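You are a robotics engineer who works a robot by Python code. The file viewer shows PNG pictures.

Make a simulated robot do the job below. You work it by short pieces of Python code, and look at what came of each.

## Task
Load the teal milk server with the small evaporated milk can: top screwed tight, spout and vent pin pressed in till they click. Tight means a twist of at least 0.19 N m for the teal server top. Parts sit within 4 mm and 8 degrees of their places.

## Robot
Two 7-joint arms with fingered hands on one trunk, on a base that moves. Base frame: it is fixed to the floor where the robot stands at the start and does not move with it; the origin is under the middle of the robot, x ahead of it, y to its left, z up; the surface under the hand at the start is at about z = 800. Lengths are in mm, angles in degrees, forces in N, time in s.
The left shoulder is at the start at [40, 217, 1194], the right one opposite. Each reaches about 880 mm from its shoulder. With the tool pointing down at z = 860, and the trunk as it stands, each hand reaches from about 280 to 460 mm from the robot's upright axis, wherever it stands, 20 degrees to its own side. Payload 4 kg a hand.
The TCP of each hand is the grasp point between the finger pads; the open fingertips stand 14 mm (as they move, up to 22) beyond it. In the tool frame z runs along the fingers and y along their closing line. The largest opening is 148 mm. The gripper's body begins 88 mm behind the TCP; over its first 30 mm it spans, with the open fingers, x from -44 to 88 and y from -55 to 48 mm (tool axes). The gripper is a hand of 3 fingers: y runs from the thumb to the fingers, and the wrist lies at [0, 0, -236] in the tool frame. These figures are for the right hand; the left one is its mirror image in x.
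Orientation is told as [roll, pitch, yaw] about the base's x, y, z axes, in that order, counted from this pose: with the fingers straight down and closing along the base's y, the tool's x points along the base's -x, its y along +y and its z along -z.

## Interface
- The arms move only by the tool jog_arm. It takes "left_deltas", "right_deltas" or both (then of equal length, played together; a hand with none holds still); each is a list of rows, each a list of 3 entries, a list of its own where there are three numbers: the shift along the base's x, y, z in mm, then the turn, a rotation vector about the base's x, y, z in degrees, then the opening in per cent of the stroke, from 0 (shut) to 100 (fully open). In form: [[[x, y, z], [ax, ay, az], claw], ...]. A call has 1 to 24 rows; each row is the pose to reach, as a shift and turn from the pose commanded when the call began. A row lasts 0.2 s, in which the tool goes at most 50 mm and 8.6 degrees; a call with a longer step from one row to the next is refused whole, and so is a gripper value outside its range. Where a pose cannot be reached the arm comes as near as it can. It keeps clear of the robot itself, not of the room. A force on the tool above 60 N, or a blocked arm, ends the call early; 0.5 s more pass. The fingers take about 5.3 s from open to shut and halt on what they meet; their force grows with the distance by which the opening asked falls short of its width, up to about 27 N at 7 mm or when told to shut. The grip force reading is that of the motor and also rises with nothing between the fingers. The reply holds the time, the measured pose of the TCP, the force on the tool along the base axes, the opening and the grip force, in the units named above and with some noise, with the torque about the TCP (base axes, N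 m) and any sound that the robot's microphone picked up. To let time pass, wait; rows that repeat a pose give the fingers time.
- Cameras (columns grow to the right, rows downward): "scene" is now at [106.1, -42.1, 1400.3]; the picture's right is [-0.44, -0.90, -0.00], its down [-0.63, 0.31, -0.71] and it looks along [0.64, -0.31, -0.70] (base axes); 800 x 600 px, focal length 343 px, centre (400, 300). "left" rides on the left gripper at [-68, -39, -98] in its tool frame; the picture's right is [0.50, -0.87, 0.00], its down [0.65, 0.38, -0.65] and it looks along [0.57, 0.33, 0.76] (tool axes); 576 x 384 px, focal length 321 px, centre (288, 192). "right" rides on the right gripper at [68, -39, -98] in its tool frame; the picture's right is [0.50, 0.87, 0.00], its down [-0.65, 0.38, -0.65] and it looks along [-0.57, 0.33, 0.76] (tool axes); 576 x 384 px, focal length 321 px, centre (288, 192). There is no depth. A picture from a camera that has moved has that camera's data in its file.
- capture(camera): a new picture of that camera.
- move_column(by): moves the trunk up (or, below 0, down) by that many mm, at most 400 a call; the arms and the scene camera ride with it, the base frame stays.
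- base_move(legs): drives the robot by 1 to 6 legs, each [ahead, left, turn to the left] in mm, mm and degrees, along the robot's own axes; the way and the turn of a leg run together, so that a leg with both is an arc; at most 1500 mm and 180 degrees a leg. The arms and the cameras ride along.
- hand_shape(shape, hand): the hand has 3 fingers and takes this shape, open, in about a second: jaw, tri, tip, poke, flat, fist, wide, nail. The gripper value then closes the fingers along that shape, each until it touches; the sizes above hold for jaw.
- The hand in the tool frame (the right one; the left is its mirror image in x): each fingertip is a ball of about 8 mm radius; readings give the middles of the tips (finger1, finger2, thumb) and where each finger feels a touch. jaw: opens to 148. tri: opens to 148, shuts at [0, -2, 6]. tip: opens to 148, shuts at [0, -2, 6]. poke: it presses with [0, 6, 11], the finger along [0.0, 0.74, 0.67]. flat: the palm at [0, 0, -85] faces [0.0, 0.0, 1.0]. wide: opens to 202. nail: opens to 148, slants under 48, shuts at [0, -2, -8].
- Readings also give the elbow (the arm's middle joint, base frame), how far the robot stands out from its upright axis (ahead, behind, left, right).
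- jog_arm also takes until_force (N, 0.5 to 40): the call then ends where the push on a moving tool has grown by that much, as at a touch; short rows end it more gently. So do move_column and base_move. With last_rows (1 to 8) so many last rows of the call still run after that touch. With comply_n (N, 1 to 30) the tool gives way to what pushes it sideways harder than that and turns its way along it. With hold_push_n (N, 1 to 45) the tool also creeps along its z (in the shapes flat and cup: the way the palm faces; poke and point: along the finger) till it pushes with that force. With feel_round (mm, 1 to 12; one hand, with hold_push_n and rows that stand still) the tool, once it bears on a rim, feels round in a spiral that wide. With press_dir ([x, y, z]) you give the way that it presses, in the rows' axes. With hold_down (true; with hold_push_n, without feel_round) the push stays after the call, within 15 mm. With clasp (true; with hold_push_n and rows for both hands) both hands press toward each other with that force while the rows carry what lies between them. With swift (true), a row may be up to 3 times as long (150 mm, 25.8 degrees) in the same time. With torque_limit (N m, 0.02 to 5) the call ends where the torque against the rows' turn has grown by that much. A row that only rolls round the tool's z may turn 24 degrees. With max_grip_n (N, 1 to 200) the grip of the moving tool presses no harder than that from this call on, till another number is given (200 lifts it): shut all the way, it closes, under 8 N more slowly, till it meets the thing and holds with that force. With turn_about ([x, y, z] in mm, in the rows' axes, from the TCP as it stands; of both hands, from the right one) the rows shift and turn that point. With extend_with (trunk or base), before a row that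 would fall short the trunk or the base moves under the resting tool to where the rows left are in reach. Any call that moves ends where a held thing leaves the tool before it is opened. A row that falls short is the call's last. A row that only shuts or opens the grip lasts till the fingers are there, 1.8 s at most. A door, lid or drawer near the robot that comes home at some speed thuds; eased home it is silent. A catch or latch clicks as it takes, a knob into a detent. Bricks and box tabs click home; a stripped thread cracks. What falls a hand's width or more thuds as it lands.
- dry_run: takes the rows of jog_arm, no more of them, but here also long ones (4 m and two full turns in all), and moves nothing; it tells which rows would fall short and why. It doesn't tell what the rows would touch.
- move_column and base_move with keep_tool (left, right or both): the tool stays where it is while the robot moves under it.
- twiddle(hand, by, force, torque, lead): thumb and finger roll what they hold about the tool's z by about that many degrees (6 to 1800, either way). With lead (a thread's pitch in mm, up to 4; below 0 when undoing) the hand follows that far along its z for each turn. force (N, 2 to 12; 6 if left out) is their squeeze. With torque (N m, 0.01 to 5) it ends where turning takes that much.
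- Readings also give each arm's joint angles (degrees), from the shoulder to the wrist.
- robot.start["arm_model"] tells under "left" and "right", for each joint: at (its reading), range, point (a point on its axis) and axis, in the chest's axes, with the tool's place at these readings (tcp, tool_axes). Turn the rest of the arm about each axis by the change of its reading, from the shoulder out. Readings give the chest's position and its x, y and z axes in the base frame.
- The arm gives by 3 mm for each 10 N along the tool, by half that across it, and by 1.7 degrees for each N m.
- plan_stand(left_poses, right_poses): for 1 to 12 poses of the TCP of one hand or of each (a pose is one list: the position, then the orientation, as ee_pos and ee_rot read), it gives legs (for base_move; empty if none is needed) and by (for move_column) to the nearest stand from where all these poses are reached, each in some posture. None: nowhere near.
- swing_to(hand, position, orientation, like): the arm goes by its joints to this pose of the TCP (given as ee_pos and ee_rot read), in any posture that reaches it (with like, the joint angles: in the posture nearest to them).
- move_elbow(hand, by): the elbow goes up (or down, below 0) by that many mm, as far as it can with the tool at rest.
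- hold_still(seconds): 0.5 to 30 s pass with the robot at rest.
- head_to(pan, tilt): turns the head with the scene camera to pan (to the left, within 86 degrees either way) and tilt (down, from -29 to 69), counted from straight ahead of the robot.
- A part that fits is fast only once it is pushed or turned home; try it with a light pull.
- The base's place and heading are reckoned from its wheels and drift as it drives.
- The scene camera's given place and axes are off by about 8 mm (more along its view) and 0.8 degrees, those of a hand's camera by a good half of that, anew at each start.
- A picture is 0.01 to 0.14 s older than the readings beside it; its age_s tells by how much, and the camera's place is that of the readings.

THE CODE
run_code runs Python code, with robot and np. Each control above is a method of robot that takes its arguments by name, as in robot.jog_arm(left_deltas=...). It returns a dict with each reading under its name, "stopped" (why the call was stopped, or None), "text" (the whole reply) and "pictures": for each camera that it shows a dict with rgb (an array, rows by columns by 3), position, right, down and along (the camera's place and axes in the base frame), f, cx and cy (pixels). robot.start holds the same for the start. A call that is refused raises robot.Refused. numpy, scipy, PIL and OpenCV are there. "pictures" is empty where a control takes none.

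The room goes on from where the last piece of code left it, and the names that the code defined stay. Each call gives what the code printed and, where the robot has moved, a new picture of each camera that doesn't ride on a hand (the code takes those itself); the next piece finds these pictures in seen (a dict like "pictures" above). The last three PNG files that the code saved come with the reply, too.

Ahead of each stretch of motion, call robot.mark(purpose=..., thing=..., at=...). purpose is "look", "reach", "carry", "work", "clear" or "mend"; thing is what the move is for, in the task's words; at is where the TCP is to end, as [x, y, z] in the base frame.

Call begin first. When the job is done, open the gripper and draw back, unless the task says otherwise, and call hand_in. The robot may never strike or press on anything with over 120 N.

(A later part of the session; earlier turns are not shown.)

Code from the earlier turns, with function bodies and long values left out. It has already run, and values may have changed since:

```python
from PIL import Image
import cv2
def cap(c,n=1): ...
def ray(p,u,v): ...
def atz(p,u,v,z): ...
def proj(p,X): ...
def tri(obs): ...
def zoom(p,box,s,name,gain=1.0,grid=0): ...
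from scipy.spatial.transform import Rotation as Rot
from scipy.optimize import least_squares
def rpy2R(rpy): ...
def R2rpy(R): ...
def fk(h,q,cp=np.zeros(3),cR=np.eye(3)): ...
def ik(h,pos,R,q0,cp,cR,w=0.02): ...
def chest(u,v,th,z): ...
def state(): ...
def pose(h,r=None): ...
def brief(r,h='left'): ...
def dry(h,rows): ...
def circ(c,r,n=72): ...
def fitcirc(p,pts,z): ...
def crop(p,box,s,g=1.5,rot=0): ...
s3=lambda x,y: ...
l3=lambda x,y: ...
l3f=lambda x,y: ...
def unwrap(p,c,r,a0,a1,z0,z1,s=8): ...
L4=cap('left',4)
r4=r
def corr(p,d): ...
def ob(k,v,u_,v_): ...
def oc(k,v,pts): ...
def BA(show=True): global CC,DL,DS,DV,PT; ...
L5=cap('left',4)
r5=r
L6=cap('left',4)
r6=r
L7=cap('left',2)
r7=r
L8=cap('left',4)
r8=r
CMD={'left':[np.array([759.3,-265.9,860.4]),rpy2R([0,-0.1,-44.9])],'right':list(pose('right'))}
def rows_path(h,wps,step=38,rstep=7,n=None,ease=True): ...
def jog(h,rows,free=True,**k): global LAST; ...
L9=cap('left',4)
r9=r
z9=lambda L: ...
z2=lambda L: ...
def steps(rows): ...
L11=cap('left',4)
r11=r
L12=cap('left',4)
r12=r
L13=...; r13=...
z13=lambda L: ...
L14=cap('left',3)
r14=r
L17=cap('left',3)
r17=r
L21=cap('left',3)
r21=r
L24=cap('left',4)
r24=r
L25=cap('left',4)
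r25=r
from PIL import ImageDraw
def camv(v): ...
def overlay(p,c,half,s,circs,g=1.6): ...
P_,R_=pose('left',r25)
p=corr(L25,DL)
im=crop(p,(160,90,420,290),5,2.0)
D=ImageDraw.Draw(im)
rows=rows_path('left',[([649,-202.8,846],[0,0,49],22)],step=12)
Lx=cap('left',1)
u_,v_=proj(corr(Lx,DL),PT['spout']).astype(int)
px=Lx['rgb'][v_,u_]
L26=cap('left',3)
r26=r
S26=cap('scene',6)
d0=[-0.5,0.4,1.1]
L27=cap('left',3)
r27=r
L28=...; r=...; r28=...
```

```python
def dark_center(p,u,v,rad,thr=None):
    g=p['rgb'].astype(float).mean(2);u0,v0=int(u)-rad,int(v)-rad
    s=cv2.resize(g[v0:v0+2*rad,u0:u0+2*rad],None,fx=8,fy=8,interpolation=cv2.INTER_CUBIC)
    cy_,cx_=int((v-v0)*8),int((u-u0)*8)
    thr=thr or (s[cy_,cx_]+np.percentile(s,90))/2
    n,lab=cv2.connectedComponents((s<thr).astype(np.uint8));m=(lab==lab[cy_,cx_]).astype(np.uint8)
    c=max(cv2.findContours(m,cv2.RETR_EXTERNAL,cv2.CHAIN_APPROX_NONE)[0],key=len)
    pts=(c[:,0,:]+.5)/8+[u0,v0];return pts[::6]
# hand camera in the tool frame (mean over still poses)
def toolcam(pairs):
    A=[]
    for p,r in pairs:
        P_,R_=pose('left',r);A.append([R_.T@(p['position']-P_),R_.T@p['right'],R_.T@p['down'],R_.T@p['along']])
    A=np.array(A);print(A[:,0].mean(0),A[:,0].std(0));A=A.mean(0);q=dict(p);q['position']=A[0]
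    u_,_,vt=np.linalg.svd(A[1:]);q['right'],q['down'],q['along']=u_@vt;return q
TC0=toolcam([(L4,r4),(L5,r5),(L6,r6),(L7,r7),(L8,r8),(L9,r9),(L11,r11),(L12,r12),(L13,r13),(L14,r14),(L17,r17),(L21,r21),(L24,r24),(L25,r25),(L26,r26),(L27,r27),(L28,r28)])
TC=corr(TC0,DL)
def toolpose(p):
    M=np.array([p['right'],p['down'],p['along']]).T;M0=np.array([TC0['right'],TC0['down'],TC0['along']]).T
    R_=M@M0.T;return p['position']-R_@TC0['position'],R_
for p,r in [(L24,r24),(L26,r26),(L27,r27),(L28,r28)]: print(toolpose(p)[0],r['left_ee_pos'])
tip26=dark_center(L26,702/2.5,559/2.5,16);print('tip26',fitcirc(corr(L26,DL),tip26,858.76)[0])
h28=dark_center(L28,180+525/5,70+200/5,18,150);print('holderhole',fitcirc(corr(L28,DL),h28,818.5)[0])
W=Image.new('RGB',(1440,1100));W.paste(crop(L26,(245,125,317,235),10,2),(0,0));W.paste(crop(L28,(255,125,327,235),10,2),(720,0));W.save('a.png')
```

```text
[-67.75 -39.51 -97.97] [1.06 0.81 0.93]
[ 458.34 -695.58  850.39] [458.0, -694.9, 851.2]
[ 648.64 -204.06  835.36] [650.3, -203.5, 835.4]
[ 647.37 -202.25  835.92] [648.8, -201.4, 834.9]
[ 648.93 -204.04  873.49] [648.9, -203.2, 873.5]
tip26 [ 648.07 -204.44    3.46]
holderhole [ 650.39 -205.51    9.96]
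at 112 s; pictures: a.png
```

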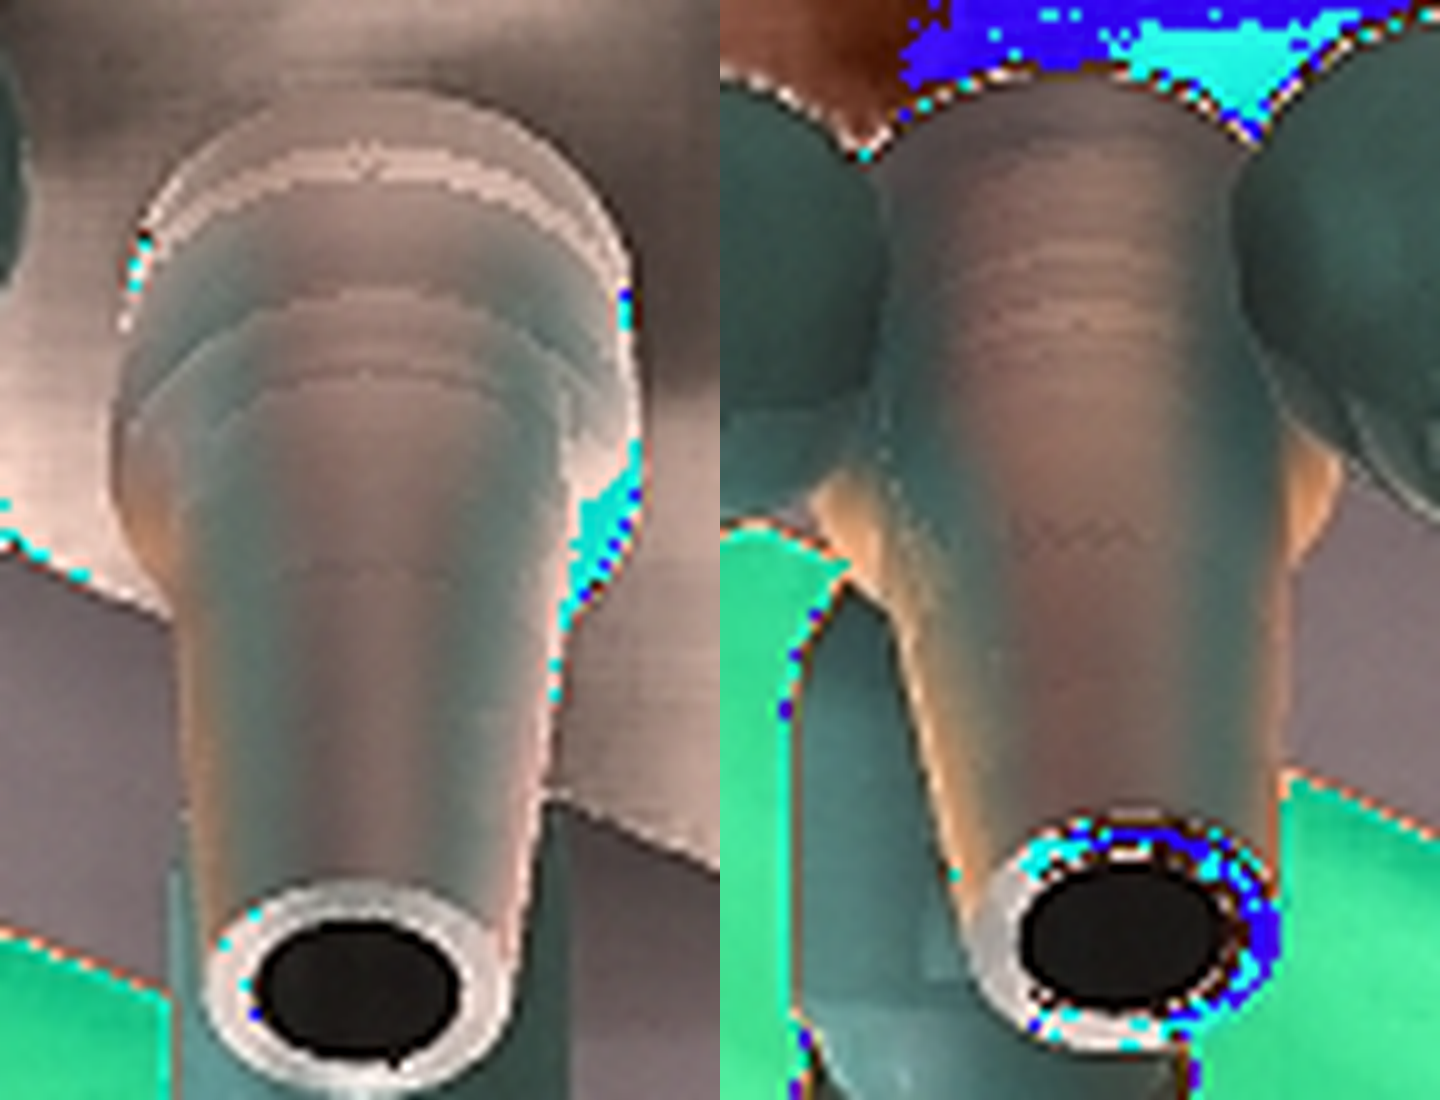

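```python
print(np.array([robot.capture(camera='left')['pictures']['left']['position'] for i in range(4)]))
def rays(p,pts):
    pts=np.array(pts,float);return p['along']+np.outer((pts[:,0]-p['cx'])/p['f'],p['right'])+np.outer((pts[:,1]-p['cy'])/p['f'],p['down'])
def circ_res(p,pts,c,n,r):
    D=rays(p,pts);t=((c-p['position'])@n)/(D@n);return np.linalg.norm(p['position']+D*t[:,None]-c,axis=1)-r
a26=lambda L:np.array([245,125])+np.array(L)/10; a28=lambda L:np.array([255-72,125])+np.array(L)/10
E26=dict(tip=tip26,bot=a26([(150,215),(200,148),(280,102),(380,86),(480,108),(560,160),(615,235)]),col=a26([(112,470),(128,540),(160,590),(590,595),(628,545),(645,475)]))
E28=dict(tip=dark_center(L28,180+577/5,70+741/5,16),bot=a28([(880,150),(950,100),(1060,70),(1160,88),(1240,135)]),col=a28([(818,515),(845,560),(880,595),(1300,550),(1328,510),(1340,465)]))
def fitspout(E,zB,free=False):
    def f(x):
        B=x[:3];n=np.array([x[3],x[4],-1]);n/=np.linalg.norm(n)
        return np.r_[circ_res(TC,E['tip'],B+40.3*n,n,x[5])*.4,circ_res(TC,E['bot'],B,n,10),circ_res(TC,E['col'],B+14*n,n,10),(B[2]-zB)*.5]
    s=least_squares(f,[0,0,zB,0,0,3.5]);return s.x,np.abs(s.fun).max()
print(fitspout(E26,16.8), np.linalg.inv(toolpose(L26)[1])@[0,0,100])
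x,e=fitspout(E28,16.6);print(x,x[3:5]*57.3,e);xs=x
x0,e=fitspout(E26,16.8);print(x0[3:5]*57.3)
```

```text
[[ 723.3 -178.5  971.3]
 [ 723.3 -178.5  971.3]
 [ 723.3 -178.5  971.3]
 [ 723.3 -178.5  971.3]]
(array([-0.67, -0.74, 16.23,  0.02,  0.01,  3.48]), np.float64(0.5803149344528808)) [  -0.04   -0.36 -100.  ]
[ 0.41 -3.04 16.53  0.   -0.06  3.52] [ 0.2  -3.47] 0.3790388985050246
[1.09 0.64]
at 112 s; pictures: none, as the robot has not moved
```

```python
def aim(B,n,target,yaw):
    R0_=rpy2R([0,0,yaw]);n=np.array(n,float)/np.linalg.norm(n);w=R0_@n;ax=np.cross(w,[0,0,1])
    R_=Rot.from_rotvec(ax/np.linalg.norm(ax)*np.arcsin(np.linalg.norm(ax))).as_matrix()@R0_
    return np.array(target,float)-R_@B,R_
Bs=np.array([0.4,-3.0,16.5]);ns=np.array([-0.016,-0.075,-1])
Pt,Rt=aim(Bs,ns,[468,-684.5,900],18);print(Pt,R2rpy(Rt))
rows=rows_path('left',[([632,-248,915],[0,0,46],0,2),(Pt+[20,52,22],Rt,0),(Pt,Rt,0,2.5)],step=38)
print(steps(rows));d=dry('left',rows)
r=jog('left',rows); brief(r)
L29=cap('left',4); zoom(L29,(180,50,400,250),5,'a.png',1.3); r29=r
S29=cap('scene',8); zoom(S29,(480,260,560,340),12,'b.png',1.6)
```

```text
[ 466.83 -680.44  916.23] [-4.29 -0.91 18.03]
(17, np.float64(41.07414758701631), np.float64(2.521315869312614))
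dry: every row is in reach
left fingertips at the last pose, as now bent (base frame): [[476.0, -671.0, 911.0], [454.0, -678.0, 912.0], [472.0, -699.0, 913.0]]
t 117.2 stop None
  left_ee_pos [467.1, -679.7, 916.8]
  left_ee_rot [-4.2, -0.8, 17.9]
  left_contact_force [0.2, 0.5, 0.3]
  left_moment [0.02, 0.02, 0.0]
  left_gripper_width 22.4
  left_gripper_force 18.6
  left_fingertips [[-12.0, 5.9, 5.8], [10.6, 5.7, 4.1], [-0.9, -19.2, 4.8]]
  left_joint angles [93.2, 23.5, -104.9, 71.4, -112.3, 89.1, 8.2]
  left_elbow [499.5, -390.7, 1211.6]
  | left_touch: [[-8.5, 2.4, 4.6], [6.6, 3.2, 4.9], [0.3, -13.7, 4.2]]
  | left joints allow a turn about the tool's z of: [180.0, -190.0]
  | trunk travel left (down, up): [-367.0, 139.0]
  | chest position: [18.2, -235.7, 1195.4]
at 117 s; pictures: scene, a.png, b.png
```

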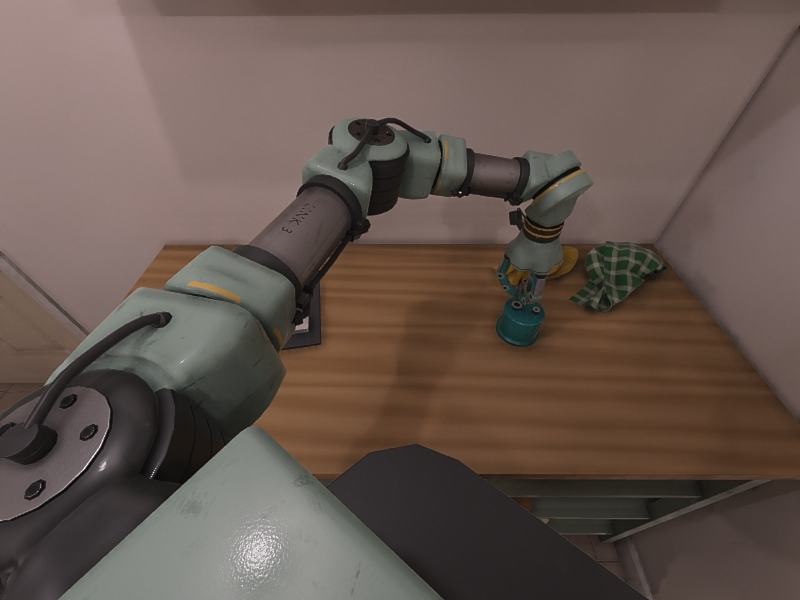

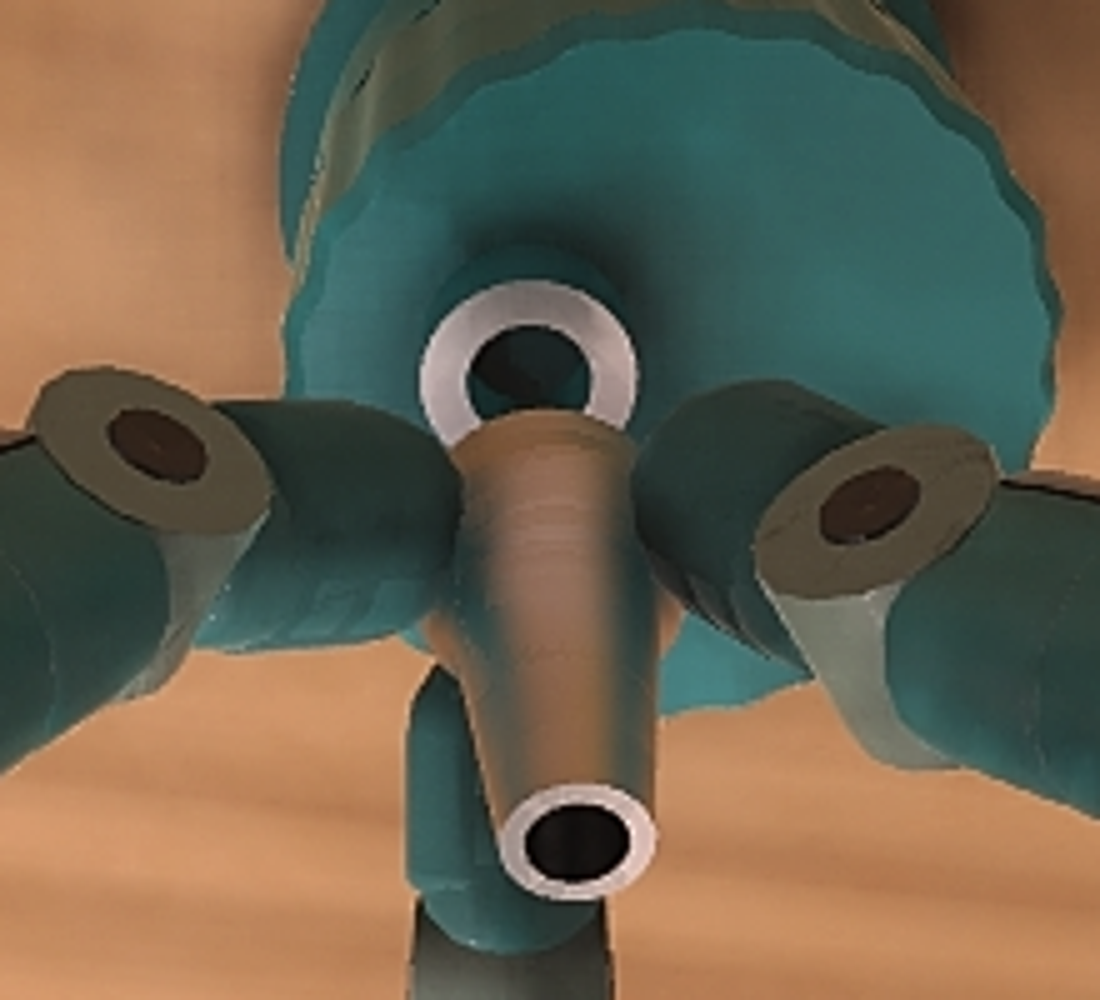

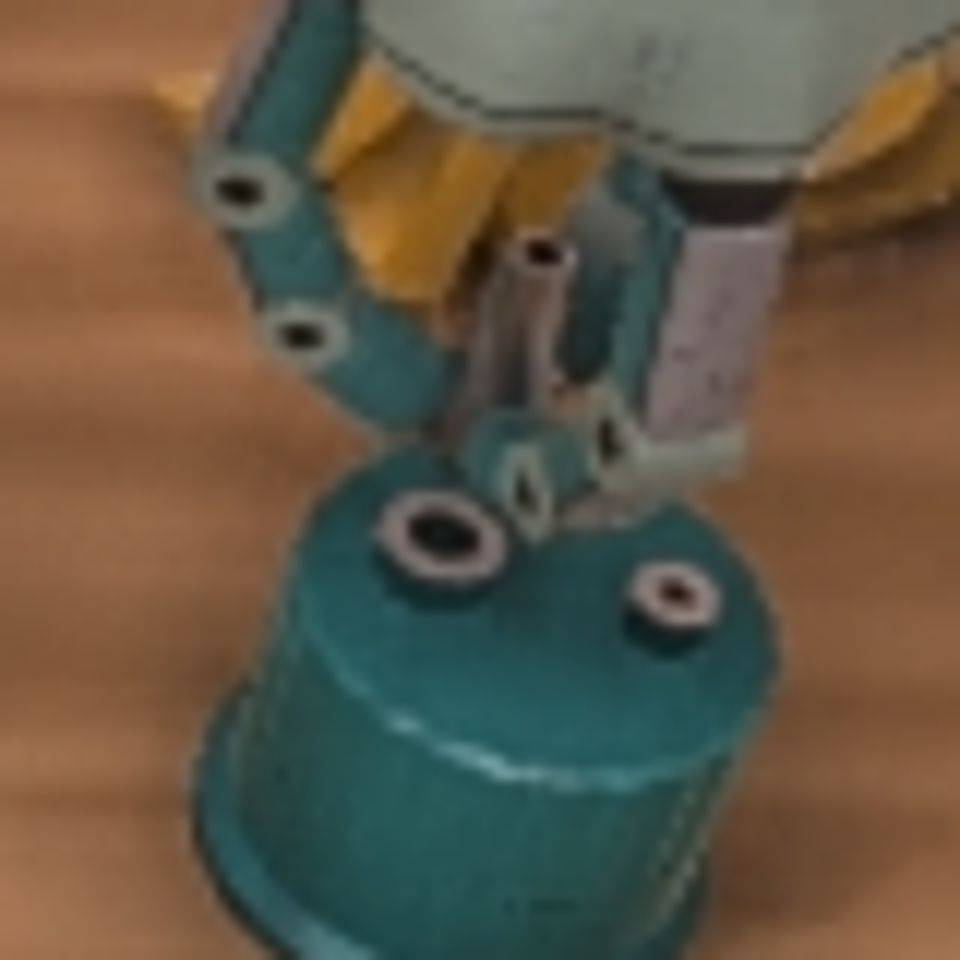

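```python
p24=corr(L24,DL)
ring24=np.array([(504,548),(530,507),(585,494),(640,513),(671,557),(645,598),(590,611),(535,593)])/2.5
print('ring',fitcirc(p24,ring24,874.6)[0], fitcirc(p24,dark_center(L24,587/2.5,555/2.5,24,130),874.6)[0])
a29=lambda L:np.array([180,50])+np.array(L)/5
ring29=a29([(419,375),(445,312),(490,285),(530,280),(585,293),(625,330),(638,378),(625,425),(440,435)])
hole29=a29([(467,378),(482,343),(529,325),(575,342),(591,378),(583,405),(476,405)])
p29=corr(L29,DL);P_,R_=toolpose(L29);print(P_,R2rpy(R_),CMD['left'][0])
for z in [873,874.6,876]: print(z,fitcirc(p29,ring29,z)[0],fitcirc(p29,hole29,z)[0])
print('B',P_+R_@Bs,'stem end',P_+R_@(Bs-12*ns))
ps=corr(S29,DS);h=atz(ps,480+442/12,260+536/12,874.6);t=atz(ps,480+541/12,260+251/12,940.6);print(h,t,t-h)
```

```text
ring [ 467.76 -684.34   10.84] [ 467.77 -684.4     6.07]
[ 466.66 -680.2   917.35] [-4.27 -0.78 17.94] [ 466.92 -680.18  916.43]
873 [ 466.54 -683.89   10.81] [ 466.7  -683.97    6.05]
874.6 [ 467.32 -683.99   10.69] [ 467.48 -684.06    5.99]
876 [ 468.   -684.07   10.58] [ 468.16 -684.14    5.93]
B [ 467.79 -684.27  901.11] stem end [ 467.76 -684.27  889.08]
[ 467.44 -683.4   874.6 ] [ 469.29 -684.67  940.6 ] [ 1.85 -1.27 66.  ]
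at 117 s; pictures: none, as the robot has not moved
```

```python
zs=[2,5,8,11,13,15,17,19,21,23,25,27,28.5]
rows=[[[-0.7,0.3,-z],[0,0,0],0] for z in zs]
r=jog('left',rows,until_force=4,max_grip_n=26); brief(r)
L30=cap('left',4); zoom(L30,(180,50,400,250),5,'a.png',1.3); r30=r
S30=cap('scene',8); zoom(S30,(480,260,560,340),12,'b.png',1.6)
```

```text
t 120.1 stop None
  left_ee_pos [465.7, -680.9, 889.9]
  left_ee_rot [-4.3, -0.8, 17.9]
  left_contact_force [1.3, -0.3, 3.3]
  left_moment [-0.04, -0.05, -0.04]
  left_gripper_width 22.5
  left_gripper_force 25.5
  left_fingertips [[-11.2, 6.8, 3.7], [9.7, 6.2, 4.3], [-0.1, -19.0, 4.2]]
  left_joint angles [90.5, 23.1, -105.0, 70.6, -113.3, 86.6, 9.3]
  left_elbow [501.0, -392.5, 1192.0]
  | left_touch: [[-7.9, 2.5, 5.0], [7.0, 2.7, 3.9], [-0.7, -13.7, 4.1]]
  | left joints allow a turn about the tool's z of: [180.0, -180.0]
  | trunk travel left (down, up): [-367.0, 139.0]
  | chest position: [17.9, -235.3, 1195.4]
at 120 s; pictures: scene, a.png, b.png
```

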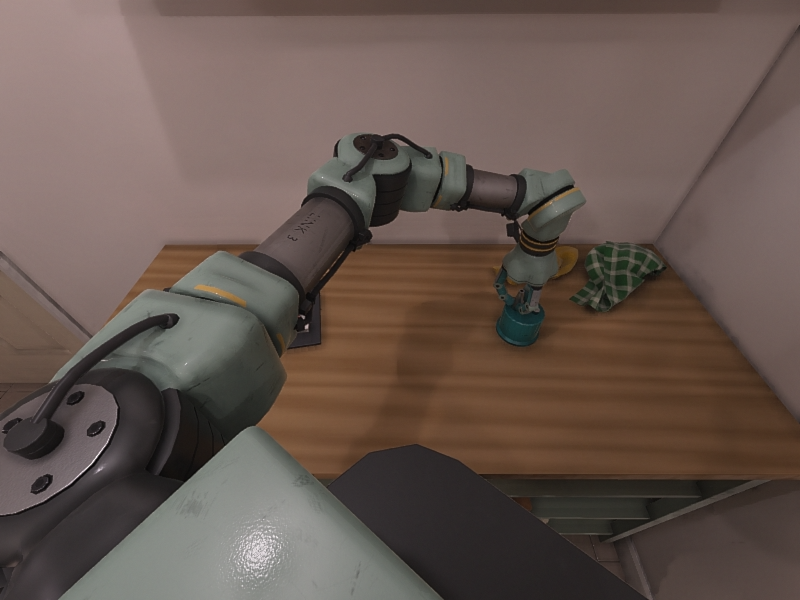

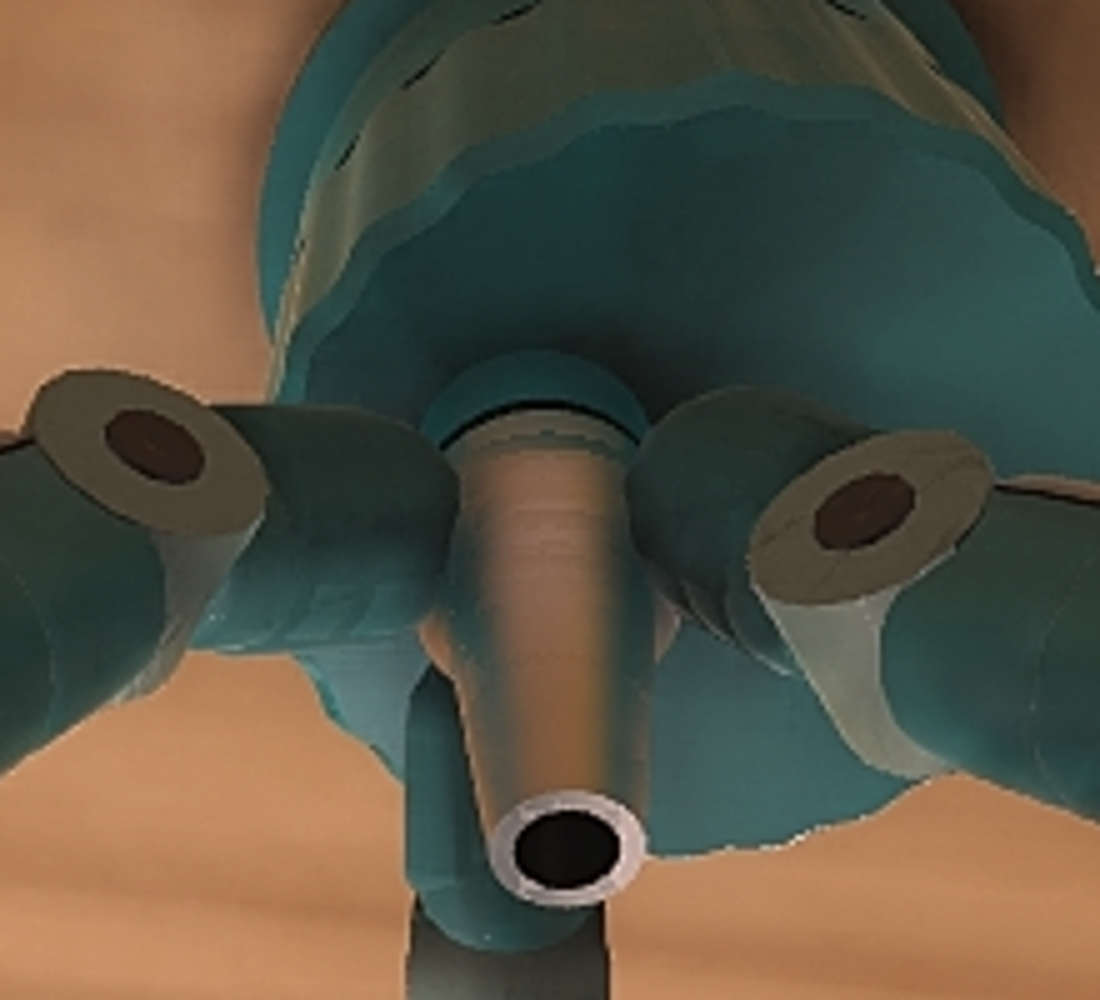

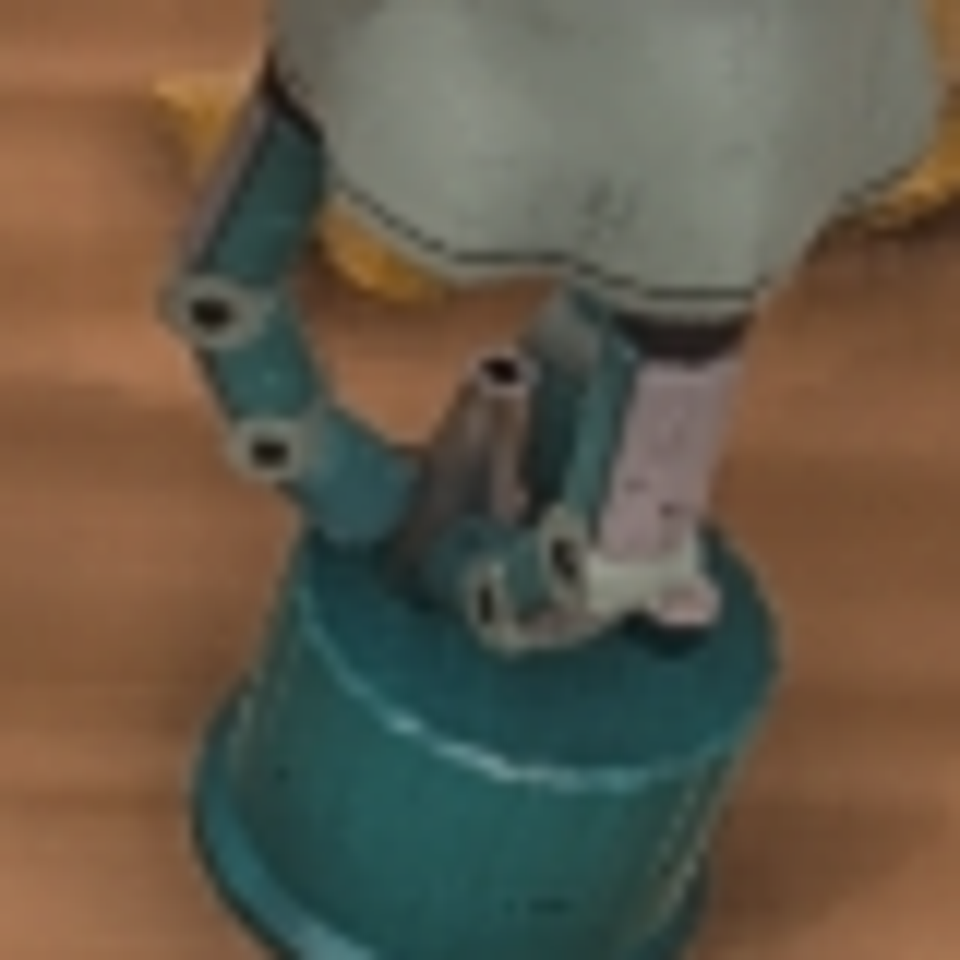

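```python
robot.mark(purpose='work',thing='spout',at=[466,-680.5,888])
rows=[[[0.5,0,0],[0,0,0],0] for i in range(6)]
r=jog('left',rows,hold_push_n=20,press_dir=[0,0,-1]); brief(r); print(r.keys())
L31=cap('left',4); zoom(L31,(180,50,400,250),5,'a.png',1.3); r31=r
S31=cap('scene',8); zoom(S31,(480,260,560,340),12,'b.png',1.6)
```

```text
t 121.6 stop None
  left_ee_pos [466.1, -680.2, 888.0]
  left_ee_rot [-4.7, -1.0, 18.1]
  left_contact_force [1.5, 3.1, 20.2]
  left_moment [0.01, -0.07, -0.01]
  left_gripper_width 23.3
  left_gripper_force 26.0
  left_fingertips [[-11.2, 6.8, 3.7], [9.7, 6.2, 4.3], [-0.2, -17.7, 4.2]]
  left_joint angles [89.9, 22.9, -104.8, 70.0, -113.4, 86.0, 9.3]
  left_elbow [500.6, -391.7, 1187.6]
  | left_mean force: [1.34, 2.31, 16.69]
  | left_touch: [[-8.1, 4.0, 4.4], [6.8, 3.6, 4.2], [-1.7, -13.8, 4.0]]
  | right_mean force: [-0.18, 0.25, -0.04]
  | left joints allow a turn about the tool's z of: [180.0, -180.0]
  | trunk travel left (down, up): [-367.0, 139.0]
  | chest position: [14.6, -233.8, 1196.0]
  | heard: snap
dict_keys(['stopped', 'text', 'time', 'left_ee_pos', 'left_ee_rot', 'left_contact_force', 'left_mean force', 'left_moment', 'left_gripper_width', 'left_gripper_force', 'left_shape', 'left_fingertips', 'left_touch', 'left_joint angles', 'left_elbow', 'right_ee_pos', 'right_ee_rot', 'right_contact_force', 'right_mean force', 'right_moment', 'right_gripper_width', 'right_gripper_force', 'right_shape', 'right_fingertips', 'right_joint angles', 'right_elbow', "left joints allow a turn about the tool's z of", 'trunk travel left (down, up)', 'robot x, y, heading', 'stands out', 'chest position', 'chest axes', 'head pan, tilt', 'heard', 'pictures'])
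at 122 s; pictures: scene, a.png, b.png
```

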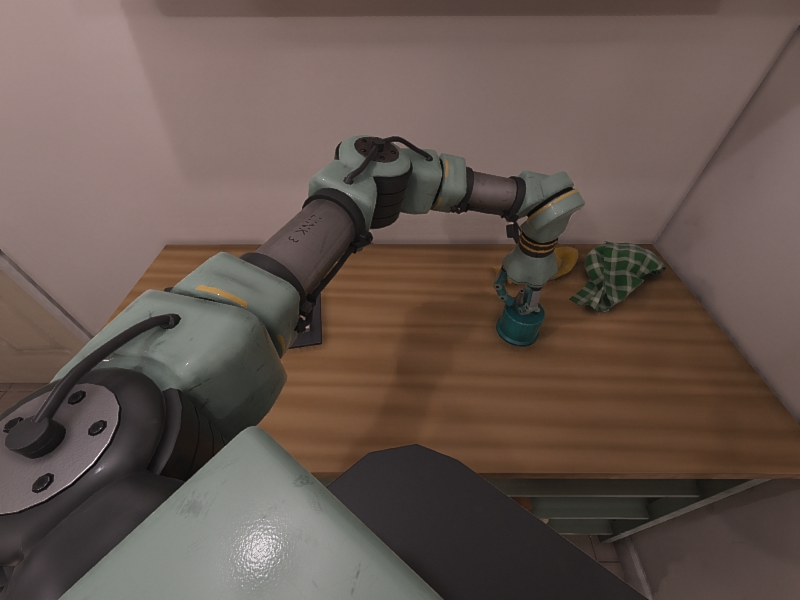

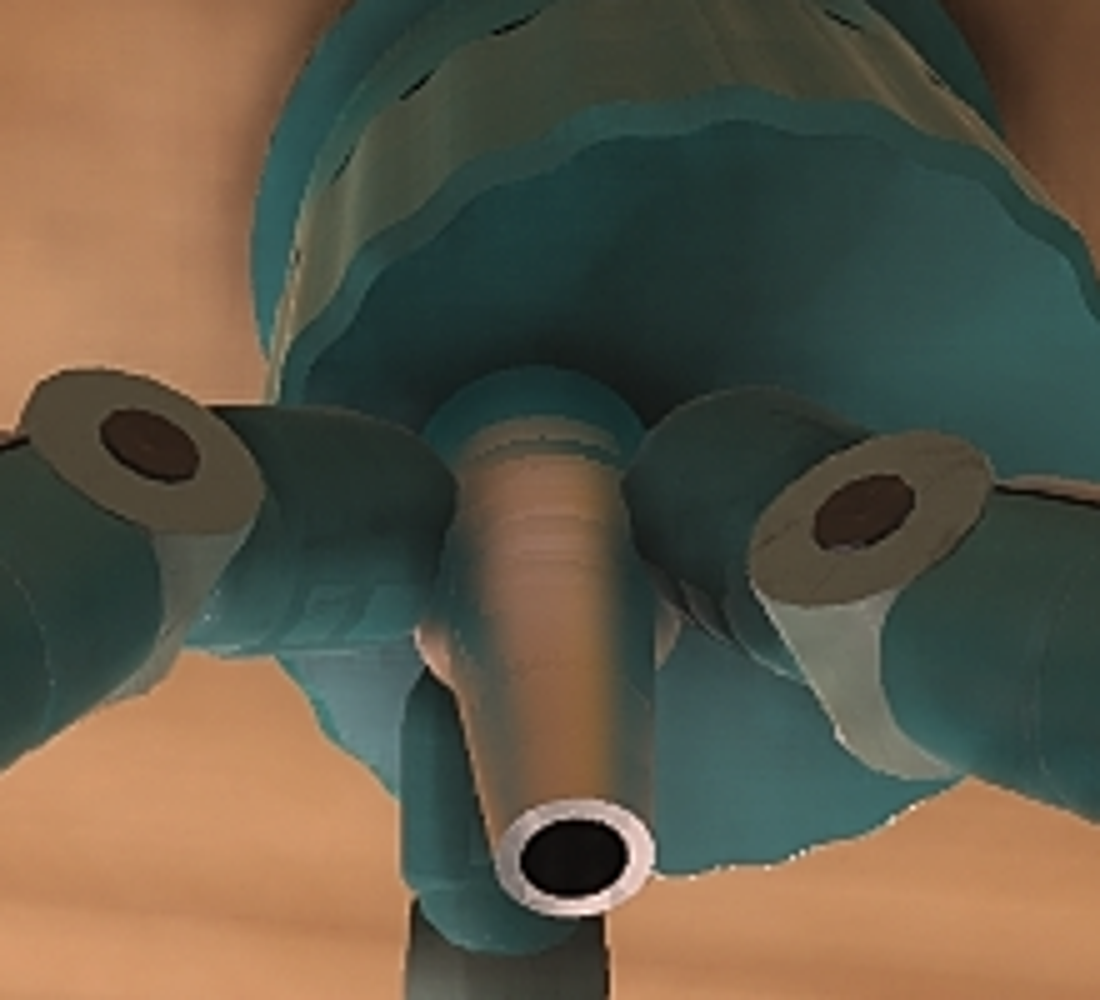

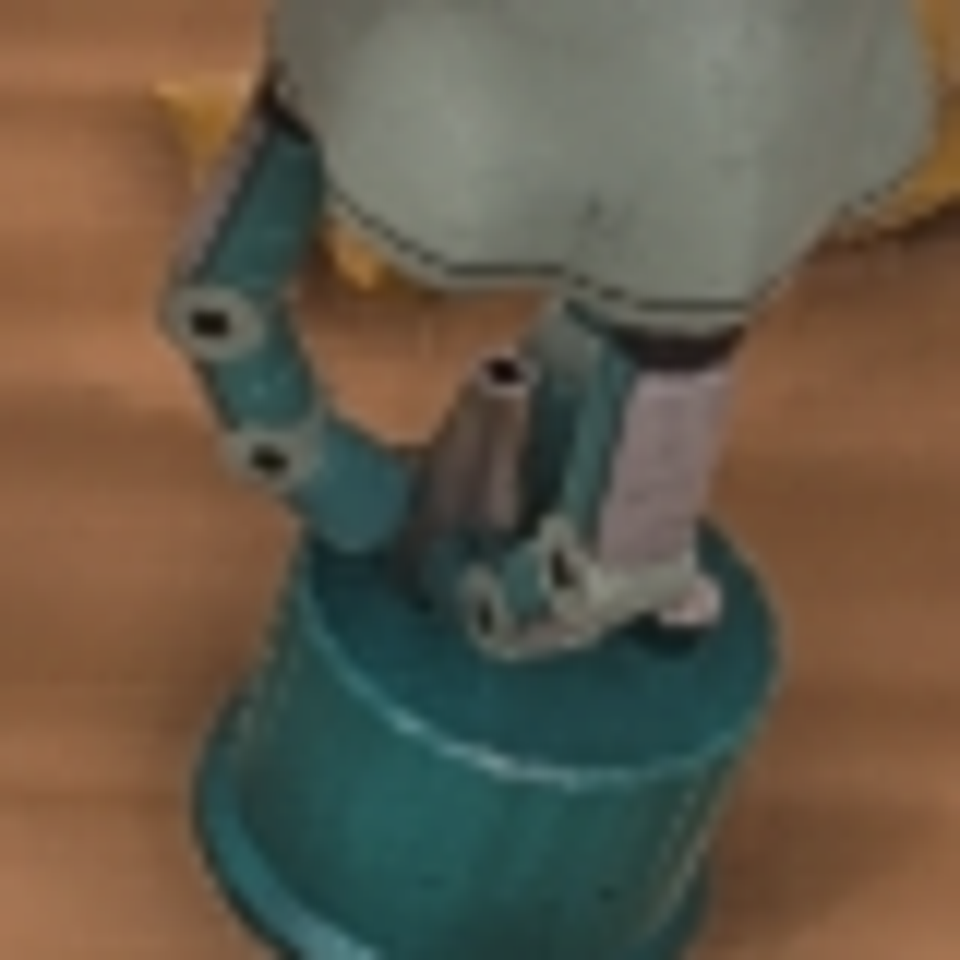

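```python
rows=[[[0,0.3,z],[0,0,0],0] for z in [4,8,10.5,12,12,12]]
r=jog('left',rows,free=False); brief(r)
L32=cap('left',4); zoom(L32,(180,50,400,250),5,'a.png',1.3); r32=r
```

```text
t 122.9 stop None
  left_ee_pos [467.6, -679.9, 890.5]
  left_ee_rot [-4.2, -0.9, 17.8]
  left_contact_force [0.6, -0.7, -0.9]
  left_moment [0.01, -0.02, 0.01]
  left_gripper_width 23.1
  left_gripper_force 25.5
  left_fingertips [[-10.8, 7.6, 3.4], [9.7, 6.2, 4.3], [-0.7, -18.8, 3.7]]
  left_joint angles [90.5, 23.2, -105.0, 70.7, -113.2, 86.7, 9.3]
  left_elbow [500.3, -387.5, 1190.7]
  | left_mean force: [0.44, 0.02, 0.31]
  | left_touch: [[-7.8, 3.5, 5.0], [6.8, 3.2, 4.5], [-1.4, -14.3, 4.1]]
  | right_mean force: [0.31, -0.22, -0.04]
  | left joints allow a turn about the tool's z of: [180.0, -180.0]
  | trunk travel left (down, up): [-367.0, 139.0]
  | chest position: [17.1, -236.3, 1195.8]
at 123 s; pictures: scene, a.png
```

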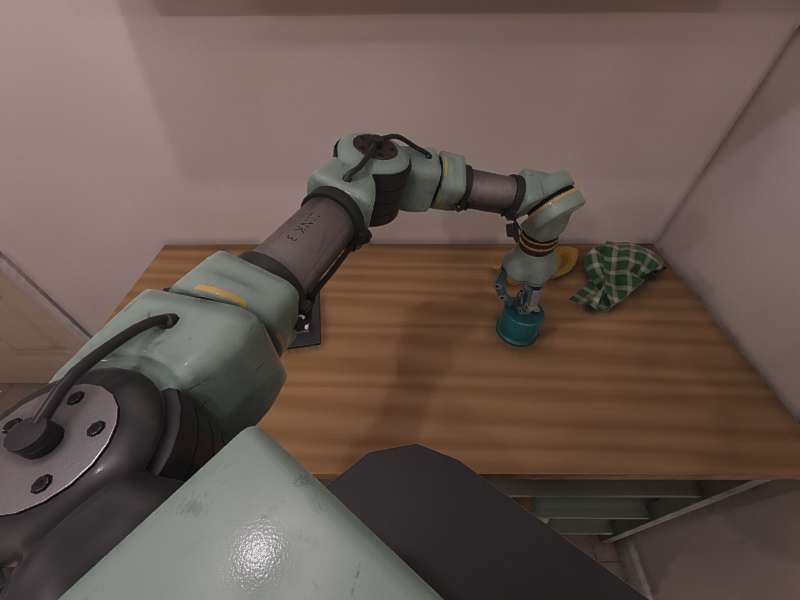

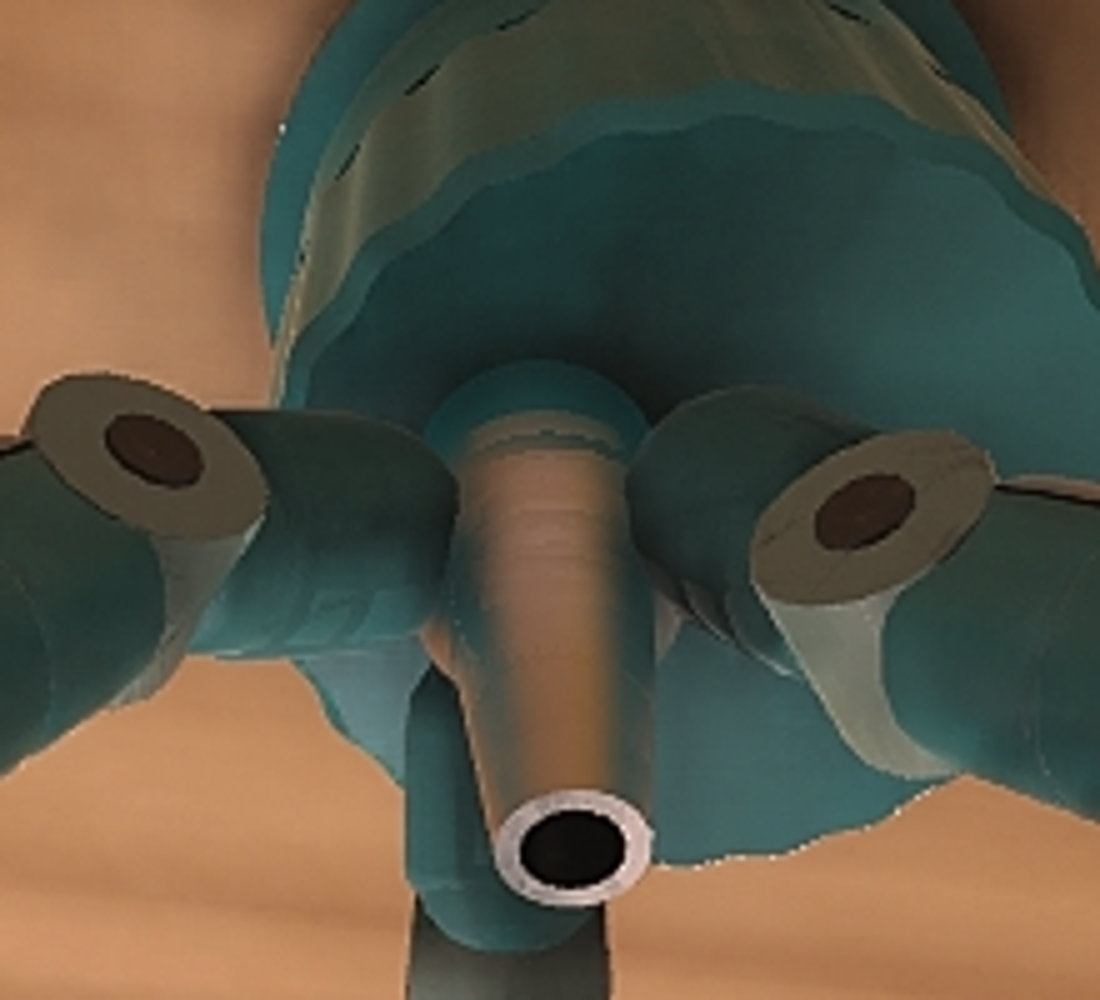

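```python
r=jog('left',[[[0,0,z],[0,0,0],0] for z in [0.8,1.6]],free=False); brief(r)
L33=cap('left',4); zoom(L33,(180,50,400,250),5,'a.png',1.3); r33=r
```

```text
t 123.4 stop None
  left_ee_pos [467.8, -679.4, 890.6]
  left_ee_rot [-4.2, -0.8, 17.8]
  left_contact_force [0.1, -0.5, -1.9]
  left_moment [-0.01, -0.02, -0.02]
  left_gripper_width 22.9
  left_gripper_force 25.7
  left_fingertips [[-10.8, 7.6, 3.4], [9.7, 6.2, 4.3], [-0.7, -18.8, 3.7]]
  left_joint angles [90.5, 23.2, -105.0, 70.8, -113.2, 86.7, 9.2]
  left_elbow [502.6, -391.2, 1192.3]
  | left_touch: [[-8.0, 3.5, 4.1], [6.2, 2.5, 3.7], [-1.3, -13.5, 3.6]]
  | left joints allow a turn about the tool's z of: [180.0, -180.0]
  | trunk travel left (down, up): [-367.0, 139.0]
  | chest position: [16.9, -236.3, 1195.9]
at 124 s; pictures: scene, a.png
```

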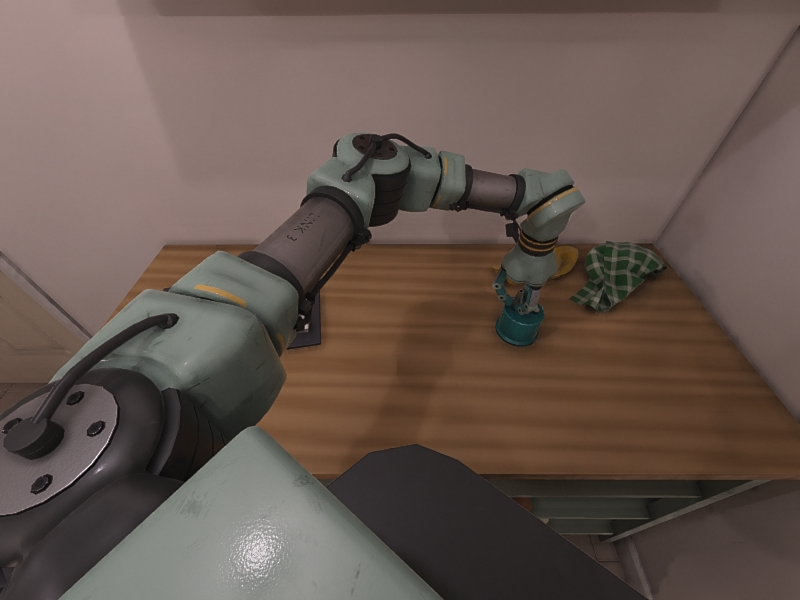

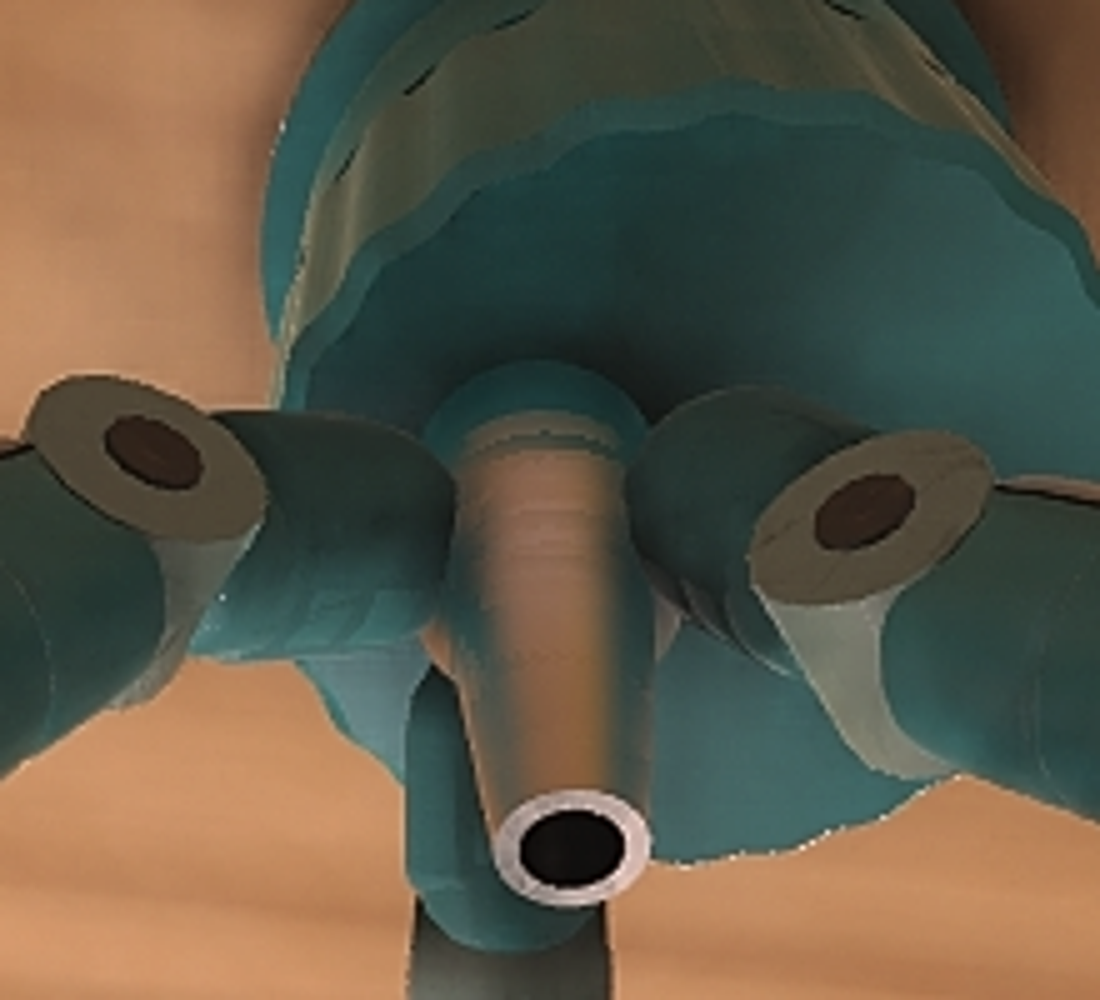

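```python
robot.mark(purpose='clear',thing='spout',at=[468,-680,889])
d0=[0,0,-1.3]
r=jog('left',[[d0,[0,0,0],0],[d0,[0,0,0],30]]); brief(r); CMD['left']=list(pose('left'))
L34=cap('left',3); zoom(L34,(0,0,576,384),2.5,'c.png',1.4); r34=r
robot.mark(purpose='reach',thing='vent pin',at=[639.6,-249.4,836])
P0=CMD['left'][0]
rows=rows_path('left',[(P0+[0,0,56],[-3,-0.6,17],32,3),([497,-605,958],[0,0,12],30,2.5),([624,-296,905],[0,0,-8],24),([639.6,-249.6,853],[0,0,-11],21,3.5)],step=38)
print(steps(rows)); d=dry('left',rows)
r=jog('left',rows); brief(r)
L35=cap('left',4); zoom(L35,(180,50,400,250),5,'a.png',1.2); r35=r
S35=cap('scene',8); zoom(S35,(480,275,560,355),12,'b.png',1.6)
```

```text
t 125.1 stop None
  left_ee_pos [467.4, -680.0, 889.9]
  left_ee_rot [-4.3, -0.8, 17.8]
  left_contact_force [0.1, -0.5, 0.3]
  left_moment [0.01, 0.02, -0.04]
  left_gripper_width 43.8
  left_gripper_force 0.1
  left_fingertips [[-26.2, 14.2, 5.1], [26.2, 15.0, 5.6], [-0.8, -29.0, 5.8]]
  left_joint angles [90.5, 23.2, -105.0, 70.8, -113.2, 86.7, 9.2]
  left_elbow [502.6, -391.2, 1192.3]
  | left joints allow a turn about the tool's z of: [180.0, -180.0]
  | trunk travel left (down, up): [-367.0, 139.0]
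  | chest position: [16.9, -236.1, 1195.9]
(19, np.float64(43.8999646924687), np.float64(2.3302629723958503))
dry: every row is in reach
left fingertips at the last pose, as now bent (base frame): [[667.0, -239.0, 848.0], [616.0, -230.0, 847.0], [633.0, -279.0, 847.0]]
t 130.3 stop None
  left_ee_pos [639.7, -248.8, 853.4]
  left_ee_rot [0.1, -0.1, -10.8]
  left_contact_force [0.5, -0.3, 0.0]
  left_moment [0.0, -0.01, 0.02]
  left_gripper_width 31.5
  left_gripper_force 0.0
  left_fingertips [[-20.6, 12.0, 6.3], [21.1, 11.6, 6.2], [-0.4, -24.3, 5.9]]
  left_joint angles [99.2, 88.5, -119.8, 106.5, -119.9, 83.2, -46.7]
  left_elbow [550.9, 0.5, 1187.7]
  | left joints allow a turn about the tool's z of: [120.0, -220.0]
  | trunk travel left (down, up): [-367.0, 139.0]
  | chest position: [16.8, -234.6, 1196.9]
at 130 s; pictures: scene, c.png, a.png, b.png
```

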